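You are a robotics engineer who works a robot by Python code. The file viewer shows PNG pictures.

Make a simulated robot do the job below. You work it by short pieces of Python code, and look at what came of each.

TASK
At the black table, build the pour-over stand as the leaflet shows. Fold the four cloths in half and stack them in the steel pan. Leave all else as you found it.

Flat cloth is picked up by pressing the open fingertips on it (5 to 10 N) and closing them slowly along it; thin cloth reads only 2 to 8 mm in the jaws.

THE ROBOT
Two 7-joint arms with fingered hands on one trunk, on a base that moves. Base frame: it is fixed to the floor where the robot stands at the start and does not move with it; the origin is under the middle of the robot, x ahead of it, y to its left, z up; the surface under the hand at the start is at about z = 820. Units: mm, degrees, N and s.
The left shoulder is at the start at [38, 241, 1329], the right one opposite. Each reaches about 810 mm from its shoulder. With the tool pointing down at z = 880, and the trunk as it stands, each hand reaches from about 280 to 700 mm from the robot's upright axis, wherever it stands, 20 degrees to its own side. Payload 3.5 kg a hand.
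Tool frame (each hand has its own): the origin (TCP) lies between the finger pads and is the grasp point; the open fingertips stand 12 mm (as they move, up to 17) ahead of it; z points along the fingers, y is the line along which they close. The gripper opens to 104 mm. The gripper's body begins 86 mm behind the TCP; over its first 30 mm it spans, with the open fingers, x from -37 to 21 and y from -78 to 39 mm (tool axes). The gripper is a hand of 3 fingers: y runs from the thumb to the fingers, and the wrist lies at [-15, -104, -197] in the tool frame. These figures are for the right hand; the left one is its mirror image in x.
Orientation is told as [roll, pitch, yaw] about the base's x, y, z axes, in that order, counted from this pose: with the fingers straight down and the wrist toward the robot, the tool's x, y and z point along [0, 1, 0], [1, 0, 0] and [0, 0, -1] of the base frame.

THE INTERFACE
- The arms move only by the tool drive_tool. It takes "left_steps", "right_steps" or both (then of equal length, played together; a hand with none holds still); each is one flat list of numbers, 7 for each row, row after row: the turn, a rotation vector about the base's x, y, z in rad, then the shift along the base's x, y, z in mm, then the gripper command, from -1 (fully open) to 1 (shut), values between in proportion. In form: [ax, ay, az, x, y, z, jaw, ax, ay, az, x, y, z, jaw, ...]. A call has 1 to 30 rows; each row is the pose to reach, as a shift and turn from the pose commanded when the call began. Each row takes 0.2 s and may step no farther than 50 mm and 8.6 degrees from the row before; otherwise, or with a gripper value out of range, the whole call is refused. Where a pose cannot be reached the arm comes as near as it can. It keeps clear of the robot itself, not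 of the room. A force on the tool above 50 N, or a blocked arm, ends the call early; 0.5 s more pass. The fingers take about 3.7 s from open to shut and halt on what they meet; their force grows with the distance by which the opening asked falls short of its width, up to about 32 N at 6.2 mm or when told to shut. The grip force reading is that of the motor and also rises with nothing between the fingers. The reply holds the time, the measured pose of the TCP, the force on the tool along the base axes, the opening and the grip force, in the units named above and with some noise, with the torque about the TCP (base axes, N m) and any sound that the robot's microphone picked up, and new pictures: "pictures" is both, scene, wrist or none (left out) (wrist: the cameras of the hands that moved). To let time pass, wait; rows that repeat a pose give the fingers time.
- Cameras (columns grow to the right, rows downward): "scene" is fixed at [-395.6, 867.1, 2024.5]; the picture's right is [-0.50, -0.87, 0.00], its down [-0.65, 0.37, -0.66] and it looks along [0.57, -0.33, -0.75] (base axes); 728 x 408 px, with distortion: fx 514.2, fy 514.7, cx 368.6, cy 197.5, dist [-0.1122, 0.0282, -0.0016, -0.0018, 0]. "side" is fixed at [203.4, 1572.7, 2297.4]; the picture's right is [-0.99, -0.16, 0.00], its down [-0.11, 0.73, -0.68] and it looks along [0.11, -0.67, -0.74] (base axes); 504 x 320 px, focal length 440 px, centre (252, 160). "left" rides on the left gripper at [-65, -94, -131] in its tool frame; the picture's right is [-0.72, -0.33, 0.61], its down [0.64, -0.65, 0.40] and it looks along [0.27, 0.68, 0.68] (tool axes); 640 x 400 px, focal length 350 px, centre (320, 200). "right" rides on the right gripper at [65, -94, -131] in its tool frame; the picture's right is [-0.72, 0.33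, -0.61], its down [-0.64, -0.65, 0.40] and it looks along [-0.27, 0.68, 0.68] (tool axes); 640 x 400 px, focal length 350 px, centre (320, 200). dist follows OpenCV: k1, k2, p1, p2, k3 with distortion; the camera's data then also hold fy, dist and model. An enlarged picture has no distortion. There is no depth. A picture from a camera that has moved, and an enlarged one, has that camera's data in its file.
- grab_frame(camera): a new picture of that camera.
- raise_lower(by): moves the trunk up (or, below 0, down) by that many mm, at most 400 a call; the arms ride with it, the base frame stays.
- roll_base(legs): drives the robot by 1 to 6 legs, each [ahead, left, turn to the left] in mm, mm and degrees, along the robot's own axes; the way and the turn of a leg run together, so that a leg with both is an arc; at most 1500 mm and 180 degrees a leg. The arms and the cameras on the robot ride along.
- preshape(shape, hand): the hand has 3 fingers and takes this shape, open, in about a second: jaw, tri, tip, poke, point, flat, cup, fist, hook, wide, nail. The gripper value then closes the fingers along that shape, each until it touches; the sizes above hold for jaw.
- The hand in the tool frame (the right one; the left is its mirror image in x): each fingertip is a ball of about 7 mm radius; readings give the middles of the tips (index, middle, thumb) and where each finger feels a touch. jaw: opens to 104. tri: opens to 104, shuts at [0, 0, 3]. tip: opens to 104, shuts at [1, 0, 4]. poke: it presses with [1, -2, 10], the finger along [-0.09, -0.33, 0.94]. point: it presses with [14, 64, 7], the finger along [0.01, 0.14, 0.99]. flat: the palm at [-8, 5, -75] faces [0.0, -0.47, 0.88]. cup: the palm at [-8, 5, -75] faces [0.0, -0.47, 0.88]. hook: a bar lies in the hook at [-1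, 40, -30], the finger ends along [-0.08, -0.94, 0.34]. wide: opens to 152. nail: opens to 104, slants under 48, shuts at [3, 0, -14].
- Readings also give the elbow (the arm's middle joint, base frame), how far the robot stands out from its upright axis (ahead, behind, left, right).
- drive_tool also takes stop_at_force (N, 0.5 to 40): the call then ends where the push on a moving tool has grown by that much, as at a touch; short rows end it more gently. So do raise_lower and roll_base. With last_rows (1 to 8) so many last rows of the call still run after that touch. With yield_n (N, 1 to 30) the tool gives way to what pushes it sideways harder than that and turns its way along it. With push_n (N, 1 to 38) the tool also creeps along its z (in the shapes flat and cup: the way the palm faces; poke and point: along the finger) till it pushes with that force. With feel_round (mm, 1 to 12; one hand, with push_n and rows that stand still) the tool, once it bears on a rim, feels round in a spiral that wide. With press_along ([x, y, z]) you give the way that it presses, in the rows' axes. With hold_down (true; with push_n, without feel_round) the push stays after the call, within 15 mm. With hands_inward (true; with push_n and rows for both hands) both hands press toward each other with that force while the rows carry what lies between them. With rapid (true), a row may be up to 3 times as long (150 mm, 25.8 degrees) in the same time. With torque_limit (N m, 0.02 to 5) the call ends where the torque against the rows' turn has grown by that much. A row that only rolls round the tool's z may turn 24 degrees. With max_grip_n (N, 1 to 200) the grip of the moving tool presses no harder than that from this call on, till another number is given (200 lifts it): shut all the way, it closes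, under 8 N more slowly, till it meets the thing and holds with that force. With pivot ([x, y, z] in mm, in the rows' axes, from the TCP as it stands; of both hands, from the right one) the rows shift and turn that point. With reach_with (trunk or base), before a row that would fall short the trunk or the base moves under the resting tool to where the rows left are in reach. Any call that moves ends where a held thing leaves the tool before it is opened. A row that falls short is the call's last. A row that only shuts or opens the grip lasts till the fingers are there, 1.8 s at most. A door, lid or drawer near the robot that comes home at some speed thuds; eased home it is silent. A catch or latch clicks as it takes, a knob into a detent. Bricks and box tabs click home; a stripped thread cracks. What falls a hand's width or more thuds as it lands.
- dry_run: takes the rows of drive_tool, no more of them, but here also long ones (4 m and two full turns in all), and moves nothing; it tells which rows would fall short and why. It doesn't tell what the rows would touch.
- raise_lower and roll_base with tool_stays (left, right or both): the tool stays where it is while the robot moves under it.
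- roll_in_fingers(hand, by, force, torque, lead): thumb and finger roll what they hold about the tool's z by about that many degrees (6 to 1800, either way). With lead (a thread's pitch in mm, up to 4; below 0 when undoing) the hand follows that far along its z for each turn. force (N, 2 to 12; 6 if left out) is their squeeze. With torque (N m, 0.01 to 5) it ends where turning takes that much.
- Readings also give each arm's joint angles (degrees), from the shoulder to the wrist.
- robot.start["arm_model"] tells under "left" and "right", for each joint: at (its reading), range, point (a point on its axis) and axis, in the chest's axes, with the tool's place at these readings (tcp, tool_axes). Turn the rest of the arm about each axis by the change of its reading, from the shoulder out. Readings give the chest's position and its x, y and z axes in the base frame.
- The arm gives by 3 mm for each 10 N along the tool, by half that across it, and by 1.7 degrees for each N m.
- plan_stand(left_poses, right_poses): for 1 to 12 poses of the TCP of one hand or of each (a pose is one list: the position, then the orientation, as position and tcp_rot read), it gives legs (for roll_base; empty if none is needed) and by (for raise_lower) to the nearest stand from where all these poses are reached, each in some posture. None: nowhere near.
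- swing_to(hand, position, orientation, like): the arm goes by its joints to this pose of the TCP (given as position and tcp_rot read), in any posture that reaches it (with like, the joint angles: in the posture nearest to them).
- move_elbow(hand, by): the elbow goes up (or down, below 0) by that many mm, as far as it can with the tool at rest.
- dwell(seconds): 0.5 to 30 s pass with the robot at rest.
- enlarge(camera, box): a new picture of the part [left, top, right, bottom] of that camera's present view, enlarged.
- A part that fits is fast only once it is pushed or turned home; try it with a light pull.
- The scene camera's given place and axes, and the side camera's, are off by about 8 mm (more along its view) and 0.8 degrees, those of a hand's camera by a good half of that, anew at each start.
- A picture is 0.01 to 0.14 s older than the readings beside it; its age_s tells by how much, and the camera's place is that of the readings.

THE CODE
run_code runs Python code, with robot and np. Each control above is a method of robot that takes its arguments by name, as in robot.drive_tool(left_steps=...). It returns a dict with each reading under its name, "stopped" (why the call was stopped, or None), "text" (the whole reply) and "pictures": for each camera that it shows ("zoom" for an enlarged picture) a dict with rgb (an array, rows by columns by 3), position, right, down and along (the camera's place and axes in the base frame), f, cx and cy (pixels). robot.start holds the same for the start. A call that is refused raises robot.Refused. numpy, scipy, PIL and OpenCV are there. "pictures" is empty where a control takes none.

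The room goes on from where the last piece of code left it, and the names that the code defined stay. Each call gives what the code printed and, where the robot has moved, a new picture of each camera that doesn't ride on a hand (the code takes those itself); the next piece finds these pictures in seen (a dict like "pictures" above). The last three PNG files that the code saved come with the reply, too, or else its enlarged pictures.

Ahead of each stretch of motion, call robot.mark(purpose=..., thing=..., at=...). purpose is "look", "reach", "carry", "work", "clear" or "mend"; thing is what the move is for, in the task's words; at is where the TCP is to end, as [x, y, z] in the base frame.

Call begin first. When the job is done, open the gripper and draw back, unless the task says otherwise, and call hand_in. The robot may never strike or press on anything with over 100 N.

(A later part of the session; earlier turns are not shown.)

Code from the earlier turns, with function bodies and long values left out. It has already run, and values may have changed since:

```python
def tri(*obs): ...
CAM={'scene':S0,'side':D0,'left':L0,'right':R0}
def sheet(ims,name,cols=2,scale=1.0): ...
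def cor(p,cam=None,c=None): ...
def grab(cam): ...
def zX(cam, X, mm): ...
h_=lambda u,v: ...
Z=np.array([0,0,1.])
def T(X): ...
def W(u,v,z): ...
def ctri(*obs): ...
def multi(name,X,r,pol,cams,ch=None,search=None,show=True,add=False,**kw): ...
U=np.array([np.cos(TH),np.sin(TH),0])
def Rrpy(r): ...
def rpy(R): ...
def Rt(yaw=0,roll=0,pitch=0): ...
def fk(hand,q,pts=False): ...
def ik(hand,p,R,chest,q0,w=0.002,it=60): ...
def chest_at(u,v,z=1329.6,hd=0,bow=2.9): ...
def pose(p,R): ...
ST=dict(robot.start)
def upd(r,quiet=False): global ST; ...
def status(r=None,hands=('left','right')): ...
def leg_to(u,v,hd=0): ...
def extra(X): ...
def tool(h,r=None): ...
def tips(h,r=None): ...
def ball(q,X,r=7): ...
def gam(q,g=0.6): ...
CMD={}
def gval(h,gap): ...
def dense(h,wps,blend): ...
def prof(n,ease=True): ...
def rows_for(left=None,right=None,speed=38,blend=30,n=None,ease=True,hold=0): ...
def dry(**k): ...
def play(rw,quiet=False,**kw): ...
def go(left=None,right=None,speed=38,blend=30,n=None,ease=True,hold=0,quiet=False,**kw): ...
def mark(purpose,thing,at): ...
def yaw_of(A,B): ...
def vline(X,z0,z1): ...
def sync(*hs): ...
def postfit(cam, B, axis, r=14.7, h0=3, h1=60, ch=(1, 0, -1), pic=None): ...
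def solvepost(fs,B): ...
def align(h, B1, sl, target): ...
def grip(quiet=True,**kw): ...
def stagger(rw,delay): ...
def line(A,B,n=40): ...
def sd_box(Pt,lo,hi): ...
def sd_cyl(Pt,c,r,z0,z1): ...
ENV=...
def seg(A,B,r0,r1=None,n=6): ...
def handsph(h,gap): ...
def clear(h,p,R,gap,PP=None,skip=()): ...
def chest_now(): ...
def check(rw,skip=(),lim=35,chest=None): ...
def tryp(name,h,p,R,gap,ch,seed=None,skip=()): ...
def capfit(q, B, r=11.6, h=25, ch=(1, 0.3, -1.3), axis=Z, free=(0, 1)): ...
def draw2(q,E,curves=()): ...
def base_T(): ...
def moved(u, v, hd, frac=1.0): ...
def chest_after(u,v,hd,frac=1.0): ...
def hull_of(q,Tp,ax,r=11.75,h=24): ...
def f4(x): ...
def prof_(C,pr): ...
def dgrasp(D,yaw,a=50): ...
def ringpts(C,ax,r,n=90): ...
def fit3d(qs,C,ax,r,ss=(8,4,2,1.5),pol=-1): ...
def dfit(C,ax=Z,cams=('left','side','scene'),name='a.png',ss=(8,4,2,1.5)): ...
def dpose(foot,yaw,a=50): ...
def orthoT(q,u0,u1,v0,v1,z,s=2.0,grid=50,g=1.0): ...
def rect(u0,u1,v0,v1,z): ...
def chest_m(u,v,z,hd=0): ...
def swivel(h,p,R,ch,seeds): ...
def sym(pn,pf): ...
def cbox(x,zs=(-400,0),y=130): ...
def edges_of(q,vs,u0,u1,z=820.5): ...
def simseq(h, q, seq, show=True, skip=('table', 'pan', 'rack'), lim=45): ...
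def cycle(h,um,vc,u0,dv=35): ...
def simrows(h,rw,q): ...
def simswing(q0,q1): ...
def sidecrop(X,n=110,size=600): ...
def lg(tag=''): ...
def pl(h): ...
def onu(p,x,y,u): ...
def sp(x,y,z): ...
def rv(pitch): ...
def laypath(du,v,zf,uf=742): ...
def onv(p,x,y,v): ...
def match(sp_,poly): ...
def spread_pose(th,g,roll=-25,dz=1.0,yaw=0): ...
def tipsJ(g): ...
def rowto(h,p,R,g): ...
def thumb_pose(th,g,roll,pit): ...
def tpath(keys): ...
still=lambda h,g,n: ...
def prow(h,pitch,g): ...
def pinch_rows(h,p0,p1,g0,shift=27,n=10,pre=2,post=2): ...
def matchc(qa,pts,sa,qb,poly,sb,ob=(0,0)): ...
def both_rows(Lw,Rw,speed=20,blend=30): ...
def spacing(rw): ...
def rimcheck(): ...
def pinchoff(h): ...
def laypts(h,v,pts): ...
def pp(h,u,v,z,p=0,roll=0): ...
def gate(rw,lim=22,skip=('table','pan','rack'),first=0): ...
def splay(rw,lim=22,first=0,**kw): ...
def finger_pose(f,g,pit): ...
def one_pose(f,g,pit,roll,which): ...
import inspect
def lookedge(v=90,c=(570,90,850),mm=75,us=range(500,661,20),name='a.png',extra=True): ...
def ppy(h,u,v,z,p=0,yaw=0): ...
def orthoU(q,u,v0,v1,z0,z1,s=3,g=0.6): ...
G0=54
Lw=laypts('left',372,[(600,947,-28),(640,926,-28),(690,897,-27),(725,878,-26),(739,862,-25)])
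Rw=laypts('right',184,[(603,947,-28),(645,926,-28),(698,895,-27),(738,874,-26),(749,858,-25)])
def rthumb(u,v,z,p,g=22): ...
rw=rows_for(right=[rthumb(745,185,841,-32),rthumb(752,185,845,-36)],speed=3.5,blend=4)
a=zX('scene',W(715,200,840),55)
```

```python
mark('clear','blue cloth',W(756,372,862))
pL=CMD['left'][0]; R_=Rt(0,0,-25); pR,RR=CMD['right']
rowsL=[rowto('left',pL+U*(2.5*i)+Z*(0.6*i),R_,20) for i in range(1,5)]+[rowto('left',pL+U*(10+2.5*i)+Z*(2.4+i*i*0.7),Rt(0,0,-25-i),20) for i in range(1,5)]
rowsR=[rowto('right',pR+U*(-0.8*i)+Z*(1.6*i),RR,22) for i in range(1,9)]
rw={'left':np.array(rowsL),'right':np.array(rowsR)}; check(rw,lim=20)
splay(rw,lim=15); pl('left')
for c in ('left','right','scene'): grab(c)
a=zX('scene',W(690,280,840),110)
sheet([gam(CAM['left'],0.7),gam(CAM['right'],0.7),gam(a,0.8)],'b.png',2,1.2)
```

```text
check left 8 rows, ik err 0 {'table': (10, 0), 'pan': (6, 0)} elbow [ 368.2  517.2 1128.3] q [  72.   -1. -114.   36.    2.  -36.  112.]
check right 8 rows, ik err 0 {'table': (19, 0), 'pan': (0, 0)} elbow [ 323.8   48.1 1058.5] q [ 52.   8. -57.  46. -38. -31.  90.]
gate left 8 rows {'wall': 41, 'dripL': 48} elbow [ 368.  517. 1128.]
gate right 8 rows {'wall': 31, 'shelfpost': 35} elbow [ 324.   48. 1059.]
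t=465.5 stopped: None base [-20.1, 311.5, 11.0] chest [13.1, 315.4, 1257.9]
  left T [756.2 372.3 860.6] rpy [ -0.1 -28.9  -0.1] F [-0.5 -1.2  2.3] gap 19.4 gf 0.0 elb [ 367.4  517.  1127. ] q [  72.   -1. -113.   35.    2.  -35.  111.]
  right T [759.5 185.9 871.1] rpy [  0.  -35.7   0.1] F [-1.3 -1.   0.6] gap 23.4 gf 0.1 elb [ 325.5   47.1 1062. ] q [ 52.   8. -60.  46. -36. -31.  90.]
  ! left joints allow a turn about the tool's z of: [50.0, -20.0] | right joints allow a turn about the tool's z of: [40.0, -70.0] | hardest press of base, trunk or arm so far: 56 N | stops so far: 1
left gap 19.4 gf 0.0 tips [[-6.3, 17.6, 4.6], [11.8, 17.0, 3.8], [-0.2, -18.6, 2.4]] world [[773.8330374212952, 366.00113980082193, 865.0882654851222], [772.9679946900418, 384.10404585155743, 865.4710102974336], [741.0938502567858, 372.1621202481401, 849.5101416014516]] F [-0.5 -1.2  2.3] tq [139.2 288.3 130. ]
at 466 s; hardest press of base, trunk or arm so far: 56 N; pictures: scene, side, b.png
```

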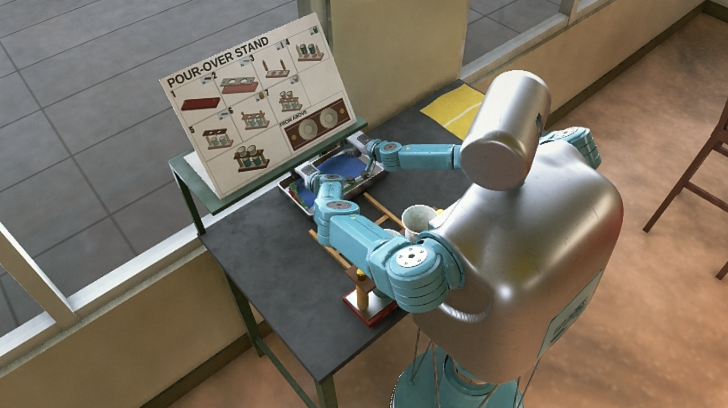

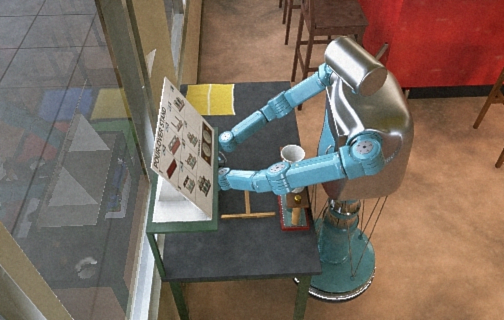

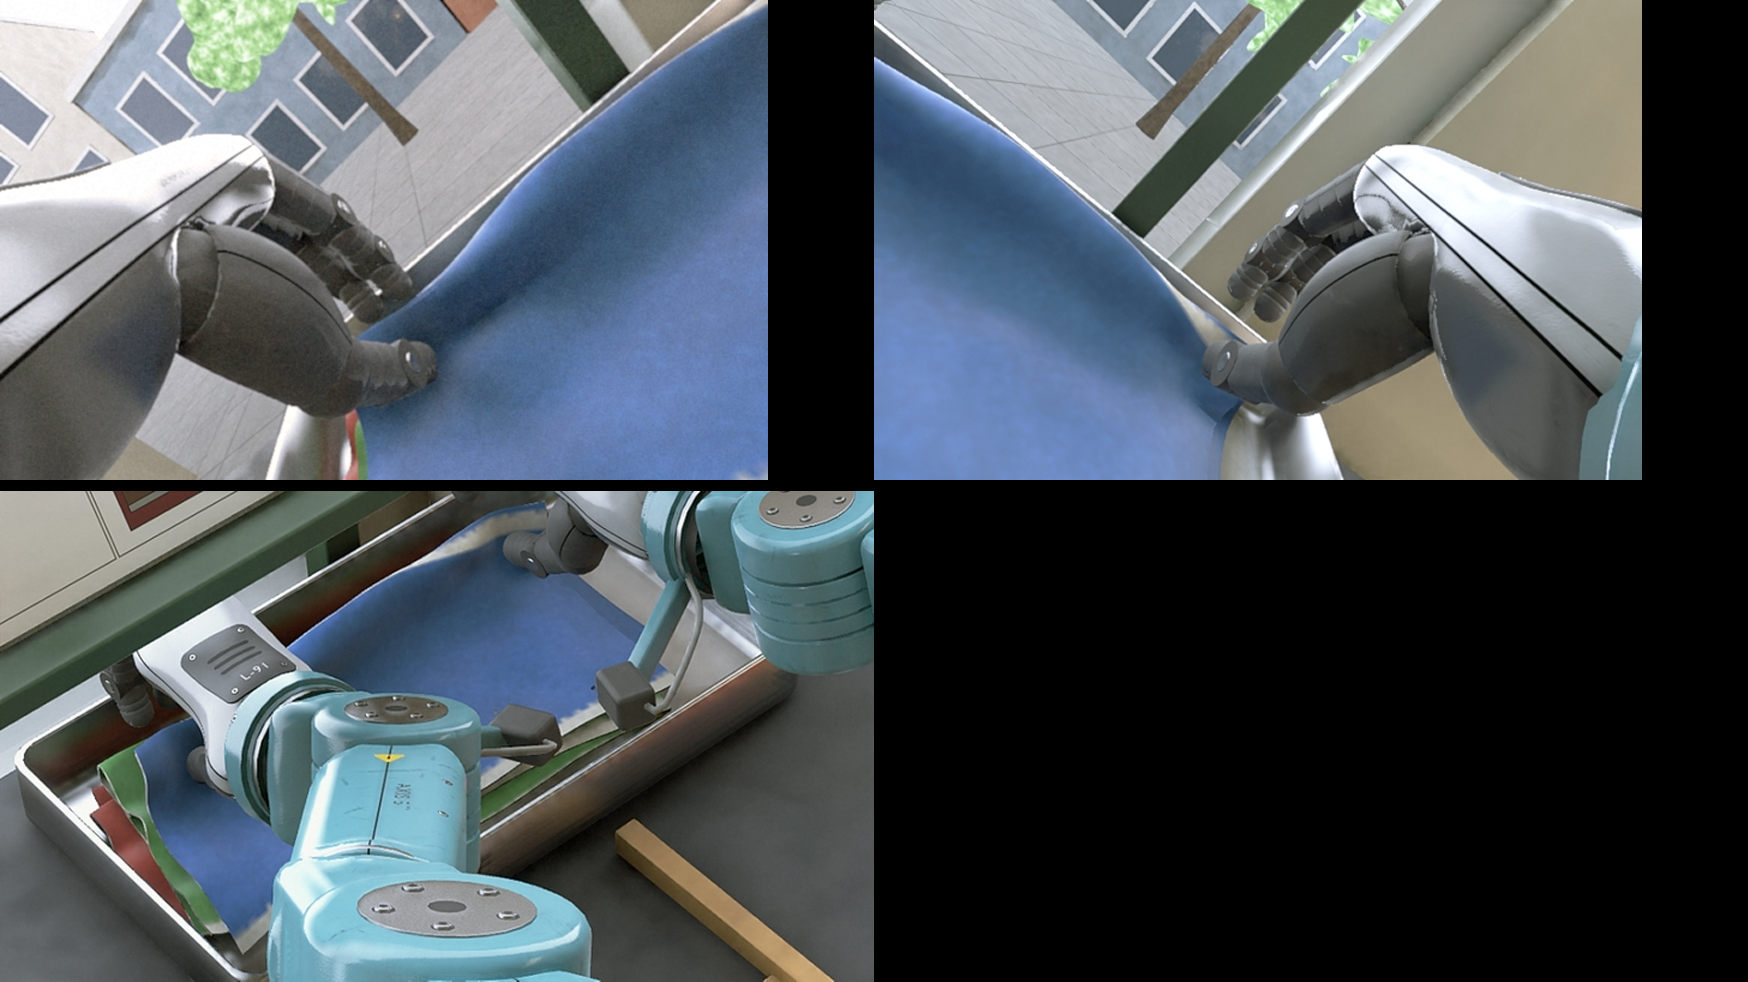

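```python
mark('clear','blue cloth',W(556,378,974))
Lw=[(W(u,v,z),Rt(0,0,p),20) for u,v,z,p in [(748,373,888,-29),(715,375,906,-30),(660,377,930,-30),(600,378,951,-26),(555,378,975,-19)]]
Rw=[(W(u,v,z),Rt(0,0,p),22) for u,v,z,p in [(750,186,894,-34),(715,187,908,-32),(660,188,930,-30),(600,188,951,-26),(555,188,975,-19)]]
splay(both_rows(Lw,Rw,26,blend=20),lim=20)
for c in ('left','right','scene','side'): grab(c)
a=zX('scene',W(700,290,840),110)
sheet([gam(CAM['left'],0.7),gam(CAM['right'],0.7),gam(a,0.8)],'b.png',2,1.2)
sheet([gam(zX('left',W(700,330,840),70),0.7),gam(zX('right',W(700,240,840),70),0.7)],'a.png',2,1.4)
```

```text
gate left 11 rows {'shelf': 27, 'wall': 44, 'dripL': 39} elbow [ 374.  658. 1217.]
gate right 11 rows {'wall': 41, 'shelfpost': 38} elbow [ 276.  -72. 1057.]
t=468.3 stopped: None base [-20.1, 311.5, 11.0] chest [13.1, 315.5, 1257.7]
  left T [555.1 378.7 974.9] rpy [  0.2 -19.3  -0.2] F [-0.1 -1.1  2.1] gap 19.4 gf 0.0 elb [ 377.4  653.7 1229. ] q [  92.   26. -113.  116.   19.  -81.  108.]
  right T [554.4 188.4 975.1] rpy [ -0.1 -18.9   0.3] F [-0.9 -0.8  0.4] gap 23.4 gf 0.1 elb [ 277.1  -72.7 1059. ] q [ 45.  32. -59. 120.   2. -84.  64.]
  ! left joints allow a turn about the tool's z of: [80.0, -90.0] | right joints allow a turn about the tool's z of: [70.0, -250.0] | hardest press of base, trunk or arm so far: 56 N | stops so far: 1
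at 468 s; hardest press of base, trunk or arm so far: 56 N; pictures: scene, side, b.png, a.png
```

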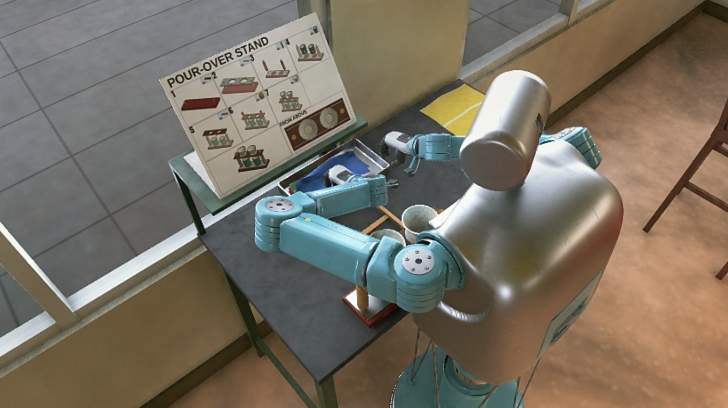

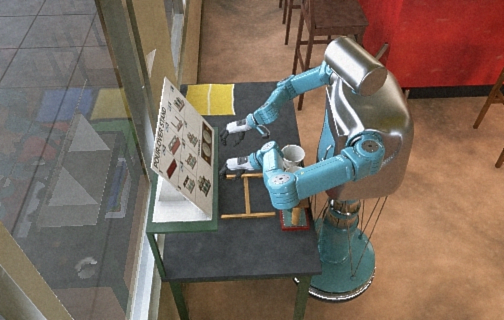

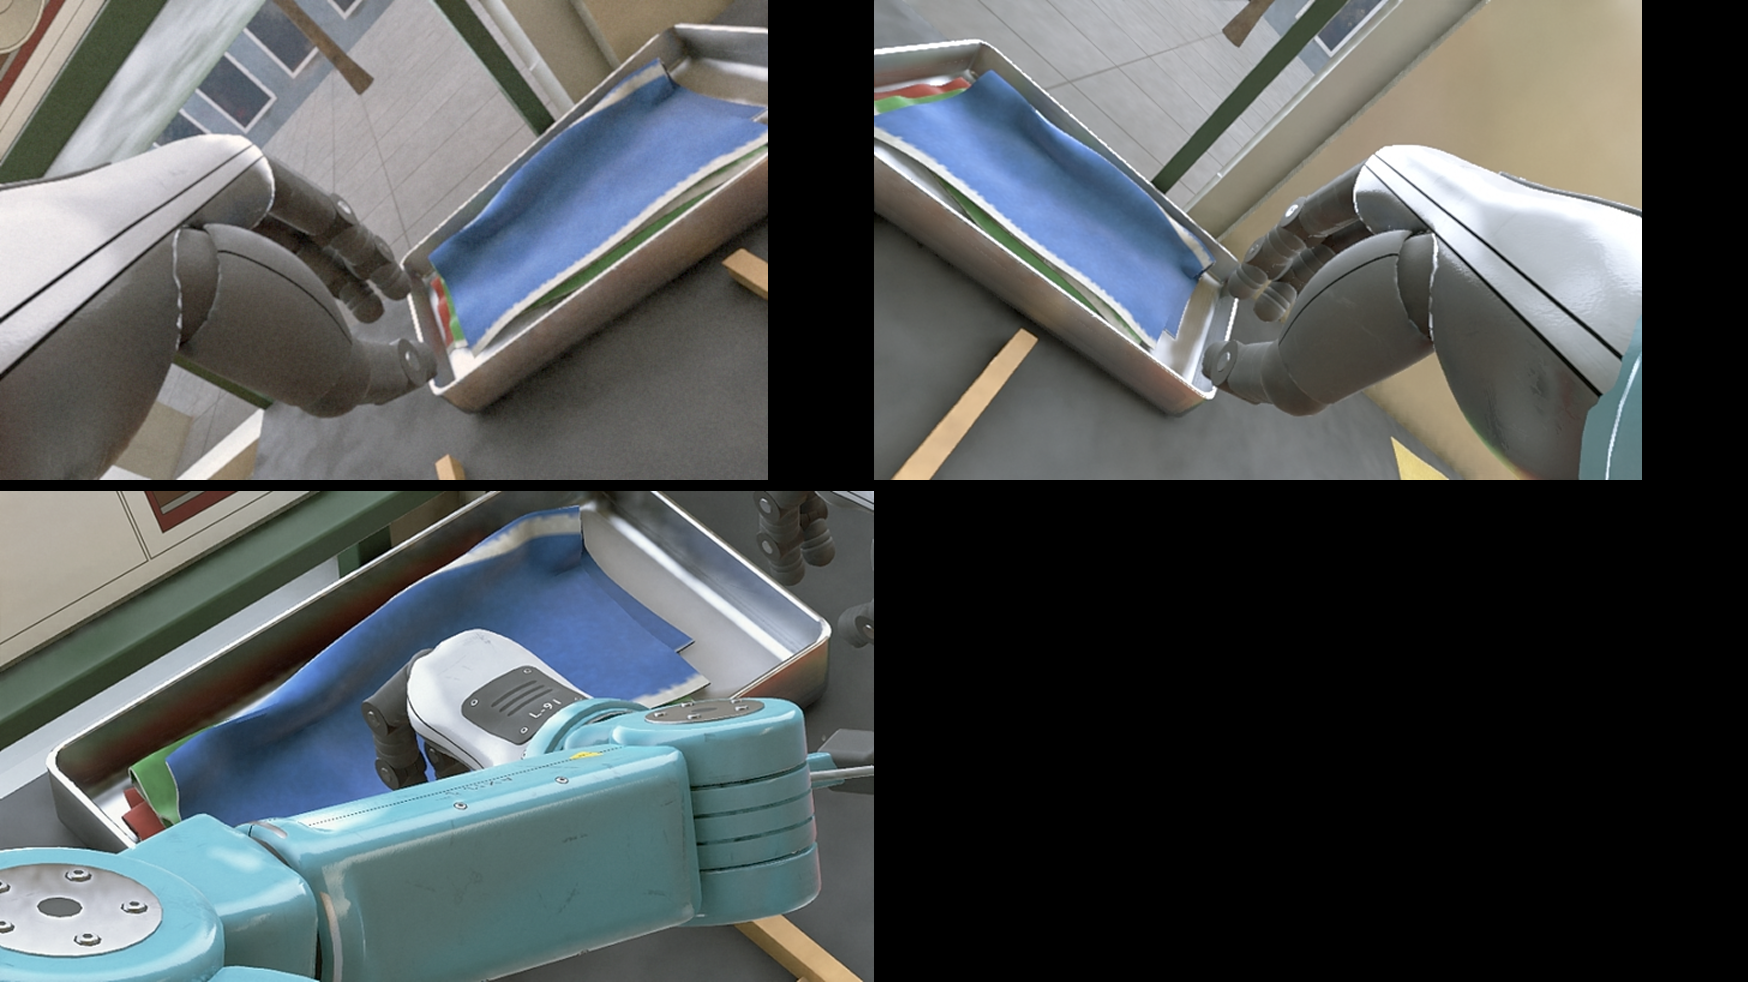

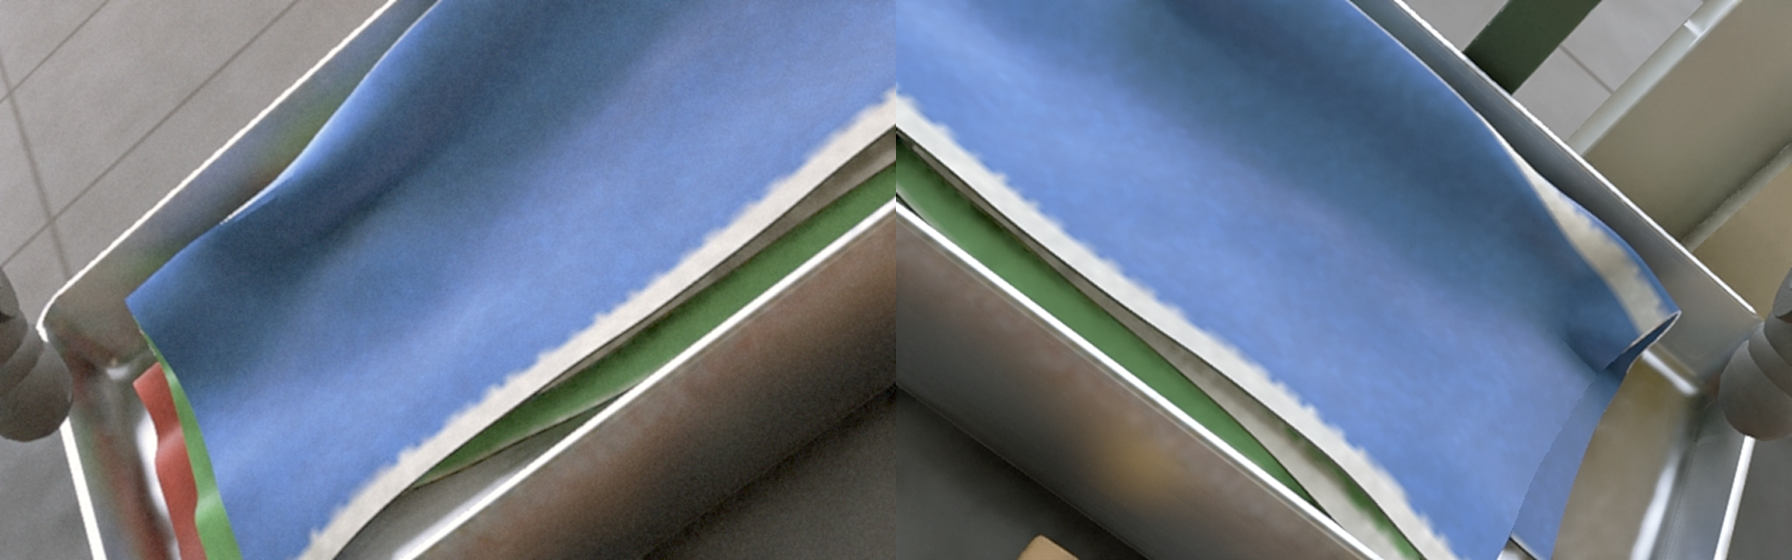

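```python
L=cor(CAM['left'],'left'); Rr=cor(CAM['right'],'right')
def t3(nm,s,l,r):
    obs=[]
    if s: obs.append((a,s[0]/1.2,(s[1]-491)/1.2))
    if l: obs.append((L,l[0]/1.2,l[1]/1.2))
    if r: obs.append((Rr,(r[0]-874)/1.2,r[1]/1.2))
    X,e=tri(*obs); print(nm,T(X).round(),e)
t3('fold right',(579,507),(660,58),(1214,262))
t3('fold left',(167,757),(429,256),(990,70))
t3('bottom right corner',(694,641),(766,107),(1178,336))
t3('top right corner',(709,684),None,(1153,352))
t3('top left corner',None,(475,357),(872,128))
u0,v0,_=base_T()
for tgt in ((5,-255),):
  for h,vp in (('left',-213),('right',-398)):
    p=T(CMD[h][0]); rel=p-[u0,v0,0]; seq=[]
    for t in np.linspace(0,1,3):
        b_=np.array([u0,v0])+(np.array(tgt)-[u0,v0])*t
        seq.append(('%.1f'%t,b_,rel+[*b_,0],(0,0,-19)))
    seq+=[('hover',tgt,(660,vp,880),(0,0,-1)),('pinch',tgt,(662,vp,831),(0,0,0)),('shift',tgt,(689,vp,831),(0,0,0.5)),('lift',tgt,(660,vp,908),(0,0,0))]
    simseq(h,np.array(ST[h+'_joint angles']),seq,skip=('table','rack'),lim=60)
print([k for k in ENV]); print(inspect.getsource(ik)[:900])
```

```text
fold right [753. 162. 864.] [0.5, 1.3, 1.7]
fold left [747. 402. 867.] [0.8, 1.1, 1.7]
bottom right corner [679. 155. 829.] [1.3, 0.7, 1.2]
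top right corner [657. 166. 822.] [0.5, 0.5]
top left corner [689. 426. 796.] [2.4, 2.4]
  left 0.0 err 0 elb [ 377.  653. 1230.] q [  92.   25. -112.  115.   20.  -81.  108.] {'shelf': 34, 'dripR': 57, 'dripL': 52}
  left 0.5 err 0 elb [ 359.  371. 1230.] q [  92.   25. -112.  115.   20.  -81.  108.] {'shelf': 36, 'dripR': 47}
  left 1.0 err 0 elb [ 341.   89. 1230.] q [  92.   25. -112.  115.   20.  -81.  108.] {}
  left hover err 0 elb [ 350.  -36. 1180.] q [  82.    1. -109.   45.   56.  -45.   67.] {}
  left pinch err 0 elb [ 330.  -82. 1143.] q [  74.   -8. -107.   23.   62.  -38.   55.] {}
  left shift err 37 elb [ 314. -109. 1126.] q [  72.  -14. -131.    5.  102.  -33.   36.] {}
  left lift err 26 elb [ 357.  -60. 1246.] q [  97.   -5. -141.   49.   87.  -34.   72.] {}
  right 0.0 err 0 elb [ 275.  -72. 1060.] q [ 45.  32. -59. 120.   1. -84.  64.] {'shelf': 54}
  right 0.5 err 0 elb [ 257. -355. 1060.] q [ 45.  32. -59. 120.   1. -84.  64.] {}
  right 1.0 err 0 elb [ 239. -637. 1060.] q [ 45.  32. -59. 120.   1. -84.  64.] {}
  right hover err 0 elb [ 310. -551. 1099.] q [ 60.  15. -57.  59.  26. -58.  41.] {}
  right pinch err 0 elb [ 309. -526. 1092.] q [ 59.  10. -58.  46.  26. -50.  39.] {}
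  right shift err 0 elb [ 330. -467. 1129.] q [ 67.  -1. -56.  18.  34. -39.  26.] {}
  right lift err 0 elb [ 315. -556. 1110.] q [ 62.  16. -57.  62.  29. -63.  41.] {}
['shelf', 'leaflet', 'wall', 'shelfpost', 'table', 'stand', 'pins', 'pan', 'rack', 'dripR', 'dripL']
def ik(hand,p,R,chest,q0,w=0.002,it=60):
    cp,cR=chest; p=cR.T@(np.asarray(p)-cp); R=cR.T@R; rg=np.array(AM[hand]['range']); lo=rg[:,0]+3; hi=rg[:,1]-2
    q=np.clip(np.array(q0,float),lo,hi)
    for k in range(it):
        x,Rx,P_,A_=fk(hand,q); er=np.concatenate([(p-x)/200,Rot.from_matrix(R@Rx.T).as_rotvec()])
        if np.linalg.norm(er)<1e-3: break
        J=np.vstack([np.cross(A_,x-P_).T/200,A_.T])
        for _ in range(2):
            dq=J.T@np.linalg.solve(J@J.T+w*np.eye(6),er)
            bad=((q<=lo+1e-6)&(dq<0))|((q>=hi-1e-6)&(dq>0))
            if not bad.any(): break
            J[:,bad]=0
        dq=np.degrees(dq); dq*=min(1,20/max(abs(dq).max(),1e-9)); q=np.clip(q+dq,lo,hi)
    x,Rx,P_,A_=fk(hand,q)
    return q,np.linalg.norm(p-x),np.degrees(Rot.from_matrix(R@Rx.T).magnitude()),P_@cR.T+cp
at 468 s; hardest press of base, trunk or arm so far: 56 N; pictures: none, as the robot has not moved
```

```python
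for tgt in ((40,-210),(25,-235)):
  print(tgt, 'leg dist',np.hypot(240-tgt[0],-425-tgt[1]).round())
  for h,vp,sh in (('left',-215,0),('right',-398,27)):
    p=T(CMD[h][0]); rel=p-[u0,v0,0]; seq=[('0',(u0,v0),p,(0,0,-19)),('roll',tgt,rel+[*tgt,0],(0,0,-19))]
    seq+=[('hover',tgt,(655,vp,880),(0,0,-1)),('pinch',tgt,(662,vp,831),(0,0,0)),('shift',tgt,(662+sh,vp,831),(0,0,0.5)),('lift',tgt,(645,vp,908),(0,0,0)),('carry',tgt,(tgt[0]+510,vp+60,968),(0,0,-20))]
    simseq(h,np.array(ST[h+'_joint angles']),seq,skip=('table','rack'),lim=60)
```

```text
(40, -210) leg dist 294.0
  left 0 err 0 elb [ 377.  653. 1230.] q [  92.   25. -112.  115.   20.  -81.  108.] {'shelf': 34, 'dripR': 57, 'dripL': 52}
  left roll err 0 elb [ 376.  134. 1230.] q [  92.   25. -112.  115.   20.  -81.  108.] {'shelf': 34, 'dripR': 49}
  left hover err 0 elb [ 384.    2. 1181.] q [  82.   -0. -108.   55.   49.  -53.   78.] {}
  left pinch err 0 elb [ 368.  -32. 1148.] q [  75.   -7. -109.   38.   51.  -45.   71.] {}
  left shift err 0 elb [ 367.  -34. 1147.] q [  75.   -7. -108.   37.   52.  -45.   70.] {}
  left lift err 0 elb [ 389.   16. 1200.] q [  86.    2. -107.   62.   51.  -57.   79.] {}
  left carry err 0 elb [ 381.  117. 1229.] q [  92.   21. -115.  114.   19.  -83.  112.] {}
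  right 0 err 0 elb [ 275.  -72. 1060.] q [ 45.  32. -59. 120.   1. -84.  64.] {'shelf': 54}
  right roll err 0 elb [ 274. -592. 1060.] q [ 45.  32. -59. 120.   1. -84.  64.] {}
  right hover err 0 elb [ 314. -567. 1086.] q [ 54.  27. -57.  77.  27. -62.  44.] {}
  right pinch err 0 elb [ 315. -545. 1075.] q [ 53.  23. -58.  65.  26. -54.  42.] {}
  right shift err 0 elb [ 334. -519. 1088.] q [ 57.  18. -58.  53.  30. -50.  37.] {}
  right lift err 0 elb [ 314. -577. 1095.] q [ 55.  29. -56.  82.  30. -68.  45.] {}
  right carry err 0 elb [ 268. -601. 1061.] q [ 44.  35. -60. 121.  -0. -82.  66.] {}
(25, -235) leg dist 287.0
  left 0 err 0 elb [ 377.  653. 1230.] q [  92.   25. -112.  115.   20.  -81.  108.] {'shelf': 34, 'dripR': 57, 'dripL': 52}
  left roll err 0 elb [ 361.  109. 1230.] q [  92.   25. -112.  115.   20.  -81.  108.] {'shelf': 36, 'dripR': 48}
  left hover err 0 elb [ 371.  -11. 1183.] q [  83.    2. -109.   54.   51.  -50.   75.] {}
  left pinch err 0 elb [ 355.  -49. 1148.] q [  75.   -5. -109.   35.   54.  -42.   67.] {}
  left shift err 0 elb [ 354.  -51. 1148.] q [  75.   -6. -108.   34.   55.  -42.   65.] {}
  left lift err 0 elb [ 375.    4. 1202.] q [  86.    5. -108.   61.   53.  -54.   76.] {}
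  left carry err 0 elb [ 358.  116. 1232.] q [  92.   26. -116.  116.   17.  -81.  111.] {}
  right 0 err 0 elb [ 275.  -72. 1060.] q [ 45.  32. -59. 120.   1. -84.  64.] {'shelf': 54}
  right roll err 0 elb [ 259. -617. 1060.] q [ 45.  32. -59. 120.   1. -84.  64.] {}
  right hover err 0 elb [ 312. -565. 1088.] q [ 56.  22. -57.  70.  26. -62.  44.] {}
  right pinch err 0 elb [ 314. -541. 1080.] q [ 55.  17. -58.  58.  26. -53.  42.] {}
  right shift err 0 elb [ 333. -510. 1097.] q [ 60.  11. -58.  43.  30. -48.  35.] {}
  right lift err 0 elb [ 313. -576. 1096.] q [ 58.  24. -57.  76.  28. -68.  44.] {}
  right carry err 0 elb [ 264. -605. 1056.] q [ 45.  30. -62. 119.  -2. -84.  66.] {}
at 468 s; hardest press of base, trunk or arm so far: 56 N; pictures: none, as the robot has not moved
```

```python
mark('reach','yellow cloth',W(660,-398,833))
r=robot.roll_base(legs=[leg_to(40,-210)]); upd(r); sync(); status(); print(base_T())
for c in ('left','right','scene','side'): grab(c)
zs=zX('scene',W(655,-300,820),140); zd=zX('side',W(655,-300,820),140)
sheet([orthoT(q,515,800,-450,-155,820.5,2.2,50) for q in (cor(CAM['left'],'left'),cor(CAM['right'],'right'),zs)],'a.png',3,0.9)
a=zX('scene',W(700,290,840),110)
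sheet([orthoT(a,600,810,110,450,832,2.6,g=0.8),gam(a,0.8)],'b.png',2,1)
sheet([gam(zX('scene',W(700,400,840),50),0.8)],'c.png',1,2)
```

```text
t=471.5 stopped: None base [83.9, -208.1, 11.9] chest [117.3, -198.5, 1257.7]
  left T [ 556.1 -141.7  974.7] rpy [ -0.2 -19.    0.4] F [-0.4 -0.7  1.9] gap 19.4 gf 0.0 elb [ 375.1  132.1 1229. ] q [  92.   26. -112.  116.   20.  -81.  108.]
  right T [ 557.  -332.   975.1] rpy [ -0.1 -18.8   0.7] F [-1.  -0.9  0.7] gap 23.4 gf 0.1 elb [ 282.7 -595.9 1059. ] q [ 45.  32. -59. 120.   2. -84.  64.]
  ! hardest press of base, trunk or arm so far: 56 N | stops so far: 1
t=471.5 stopped: None base [83.9, -208.1, 11.9] chest [117.3, -198.5, 1257.7]
  left T [ 556.1 -141.7  974.7] rpy [ -0.2 -19.    0.4] F [-0.4 -0.7  1.9] gap 19.4 gf 0.0 elb [ 375.1  132.1 1229. ] q [  92.   26. -112.  116.   20.  -81.  108.]
  right T [ 557.  -332.   975.1] rpy [ -0.1 -18.8   0.7] F [-1.  -0.9  0.7] gap 23.4 gf 0.1 elb [ 282.7 -595.9 1059. ] q [ 45.  32. -59. 120.   2. -84.  64.]
  ! hardest press of base, trunk or arm so far: 56 N | stops so far: 1
(np.float64(41.49717723519289), np.float64(-220.5057919454974), 0.5999999999999996)
at 471 s; hardest press of base, trunk or arm so far: 56 N; pictures: scene, side, a.png, b.png, c.png
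```

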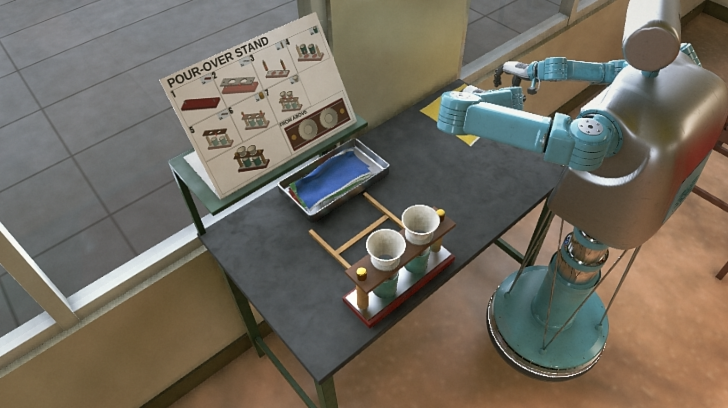

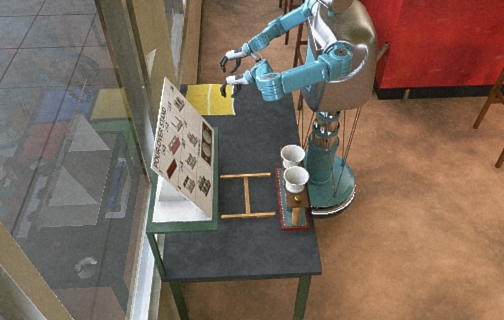

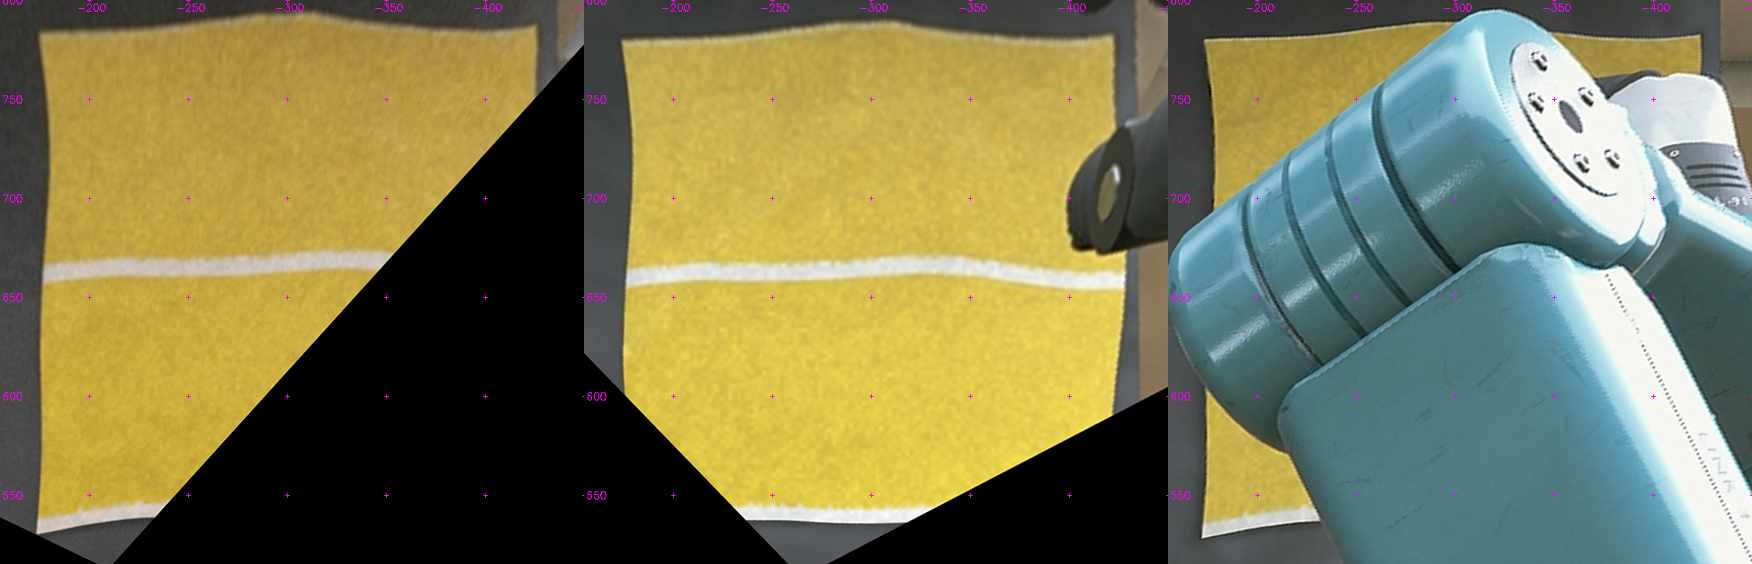

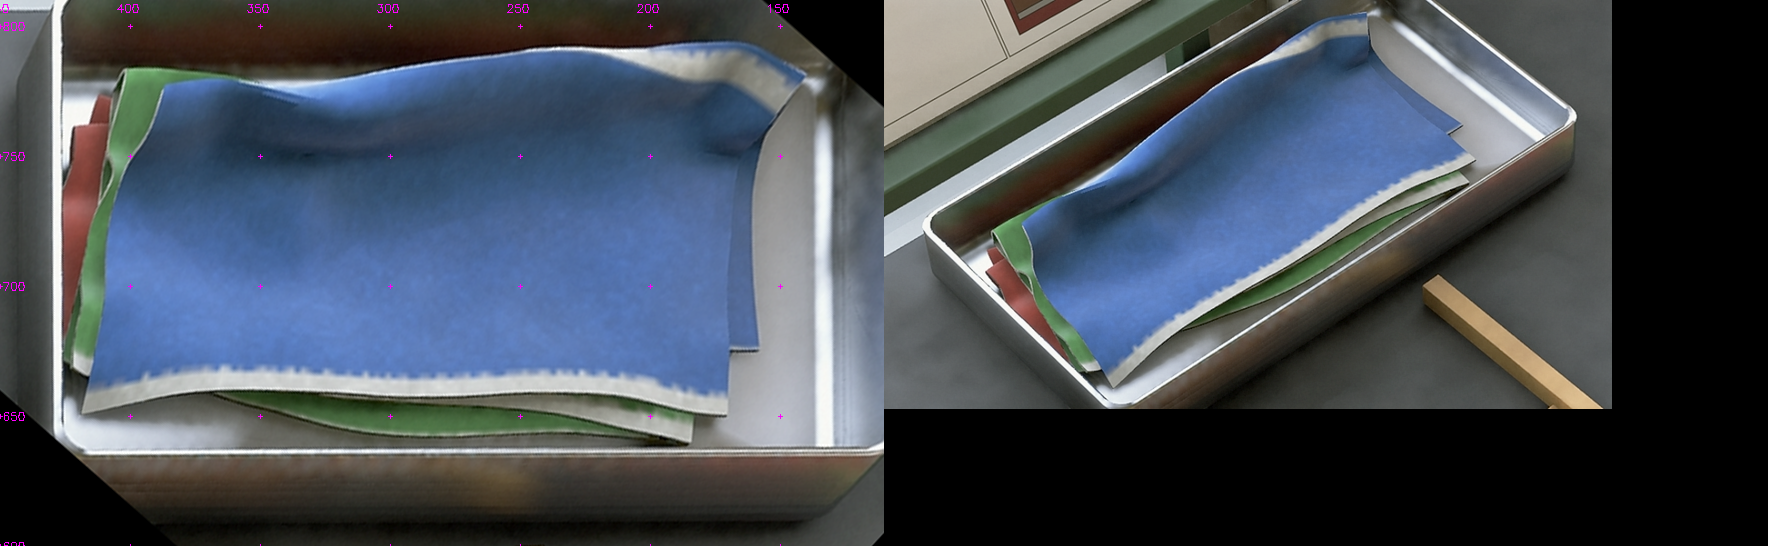

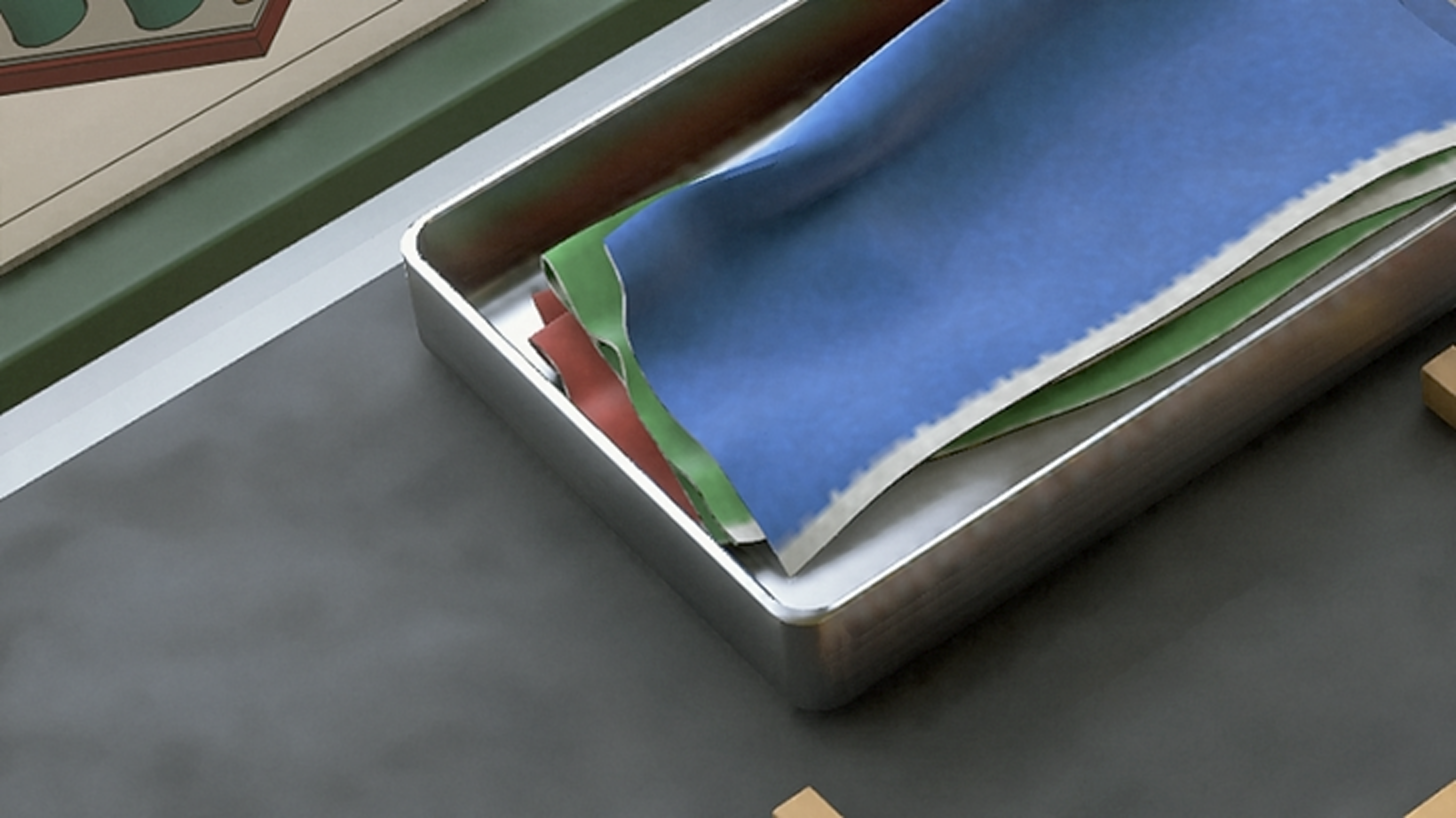

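```python
mark('reach','yellow cloth',W(656.5,-398,833))
Lw=[(W(615,-180,935),Rt(0,0,-11),32),(W(650,-205,890),Rt(0,0,-3),46),(W(656,-208,874),Rt(0,0,-1),G0)]
Rw=[(W(630,-380,915),Rt(0,0,-8),G0),(W(656.5,-398,858),Rt(0,0,0.2),G0),(W(656.5,-398,834),Rt(0,0,0.2),G0)]
rw=both_rows(Lw,Rw,22,blend=16); rw['right'][:,6]=gval('right',G0)
splay(rw,lim=25,max_grip_n=22); pl('right')
mark('work','yellow cloth',W(683,-398,832))
play({'right':still('right',G0,4)},push_n=8); pl('right')
print([l for l in ST['text'].split('\n') if 'touch' in l or 'mean' in l])
for c in ('left','right','side'): grab(c)
sheet([zX('right',W(656,-398,825),50),zX('side',W(656,-380,830),80)],'a.png',2,1.3)
```

```text
gate left 11 rows {} elbow [ 387.    8. 1179.]
gate right 11 rows {} elbow [ 317. -558. 1072.]
t=474.8 stopped: None base [84.0, -208.6, 11.9] chest [117.6, -200.0, 1257.6]
  left T [ 656.8 -207.7  873.6] rpy [ 0.1 -1.1  0.1] F [-0.1  0.1  0.7] gap 52.2 gf 0.1 elb [ 386.2    8.5 1176. ] q [  81.    2. -107.   58.   47.  -53.   79.]
  right T [ 656.8 -398.8  833.9] rpy [0.2 0.  0. ] F [0.  0.  0.4] gap 52.2 gf 0.1 elb [ 315.6 -558.7 1070. ] q [ 52.  24. -57.  70.  25. -57.  44.]
  ! left joints allow a turn about the tool's z of: [30.0, -40.0] | right joints allow a turn about the tool's z of: [70.0, -60.0] | hardest press of base, trunk or arm so far: 56 N | stops so far: 1
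right gap 52.2 gf 0.1 tips [[6.0, 34.5, 3.6], [-10.7, 34.2, 4.1], [-0.1, -35.3, 3.0]] world [[691.2836381531272, -392.813061983536, 830.3209658409232], [690.9836381531273, -409.5112149157134, 829.7626750084602], [621.4836381531273, -398.91511921109765, 830.8996692118851]] F [0.  0.  0.4] tq [15.7 27.5  0. ]
  cmd offset right [-1.2  0.5 -5.3]
t=476.1 stopped: None base [84.0, -208.6, 11.9] chest [116.8, -200.0, 1257.7]
  right T [ 657.3 -399.   831.2] rpy [ 0.2 -0.1 -0.1] F [ 0.3 -0.9  9.4] gap 54.0 gf 0.0 elb [ 315.8 -557.7 1070. ] q [ 51.  24. -57.  69.  25. -56.  44.]
  ! right joints allow a turn about the tool's z of: [70.0, -60.0] | hardest press of base, trunk or arm so far: 56 N | stops so far: 1
right gap 54.0 gf 0.0 tips [[6.0, 34.5, 3.6], [-10.7, 34.2, 4.1], [-0.1, -35.3, 3.0]] world [[691.7709861941946, -393.06933031837923, 827.6811851207262], [691.4428177474175, -409.76693592075895, 827.1223715400787], [621.9595386974977, -399.0495527547578, 828.1380636903328]] F [ 0.3 -0.9  9.4] tq [ 76.4 280.5  50. ]
['left_mean force: [-0.04, 0.06, 0.95]', 'right_mean force: [-0.12, -0.75, 5.46]']
at 476 s; hardest press of base, trunk or arm so far: 56 N; pictures: scene, side, a.png
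```

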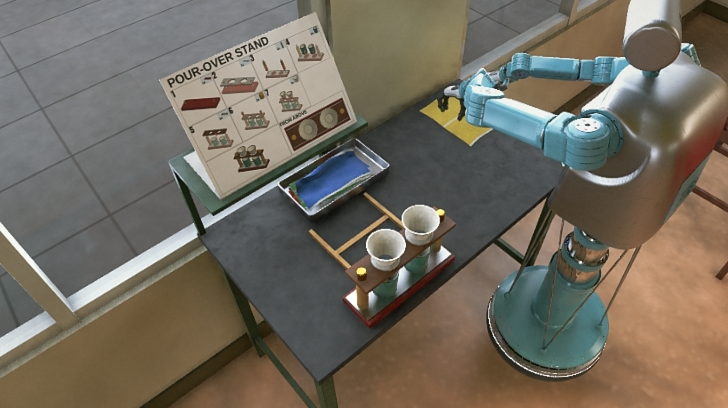

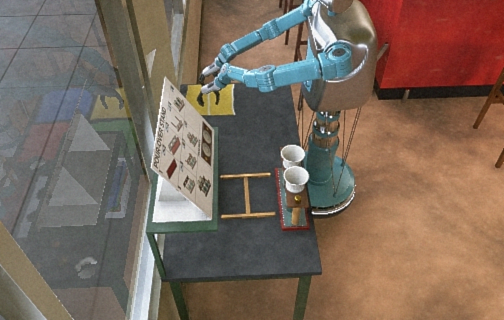

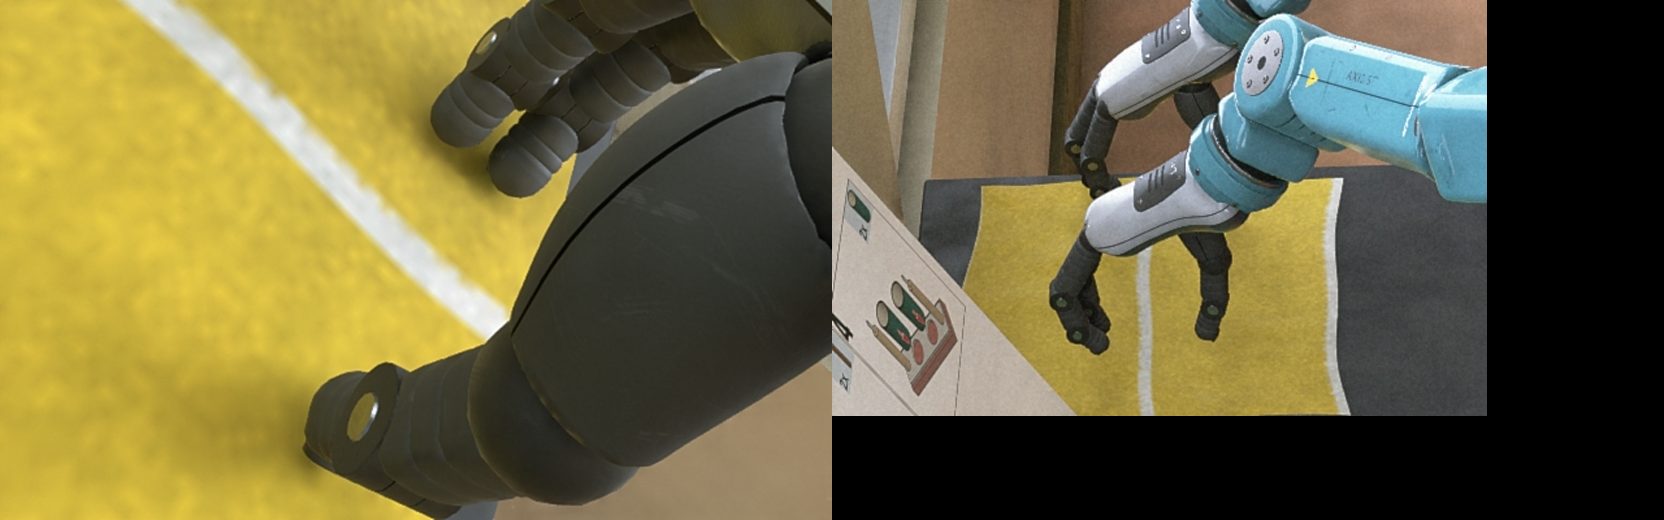

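```python
play({'right':pinch_rows('right',0.75,0.75,G0,pre=2)},push_n=8,max_grip_n=22); pl('right')
for c in ('left','right','side','scene'): grab(c)
sheet([zX('right',W(676,-398,828),50),zX('side',W(660,-330,830),100),CAM['left'],CAM['right']],'a.png',2,1.3)
```

```text
cmd offset right [-1.5  0.3 -3.7]
t=479.4 stopped: None base [83.9, -208.6, 11.9] chest [117.1, -200.0, 1257.6]
  right T [ 684.8 -398.9  829.9] rpy [-0.1  0.8 -0.1] F [0.7 0.4 4.6] gap 4.7 gf 21.9 elb [ 334.5 -530.8 1081. ] q [ 56.  18. -57.  56.  28. -53.  39.]
  ! right joints allow a turn about the tool's z of: [50.0, -40.0] | hardest press of base, trunk or arm so far: 56 N | stops so far: 1
right gap 4.7 gf 21.9 tips [[6.2, -1.0, 3.8], [-9.7, -2.4, 2.1], [0.7, -13.9, 0.8]] world [[683.7663516762403, -392.7236046866145, 826.1035183951917], [682.3628678687355, -408.6181880800422, 827.8506451654761], [670.9000590500066, -398.19591275385505, 829.2929318950904]] F [0.7 0.4 4.6] tq [  15.7 -125.5  -20. ]
at 480 s; hardest press of base, trunk or arm so far: 56 N; pictures: scene, side, a.png
```

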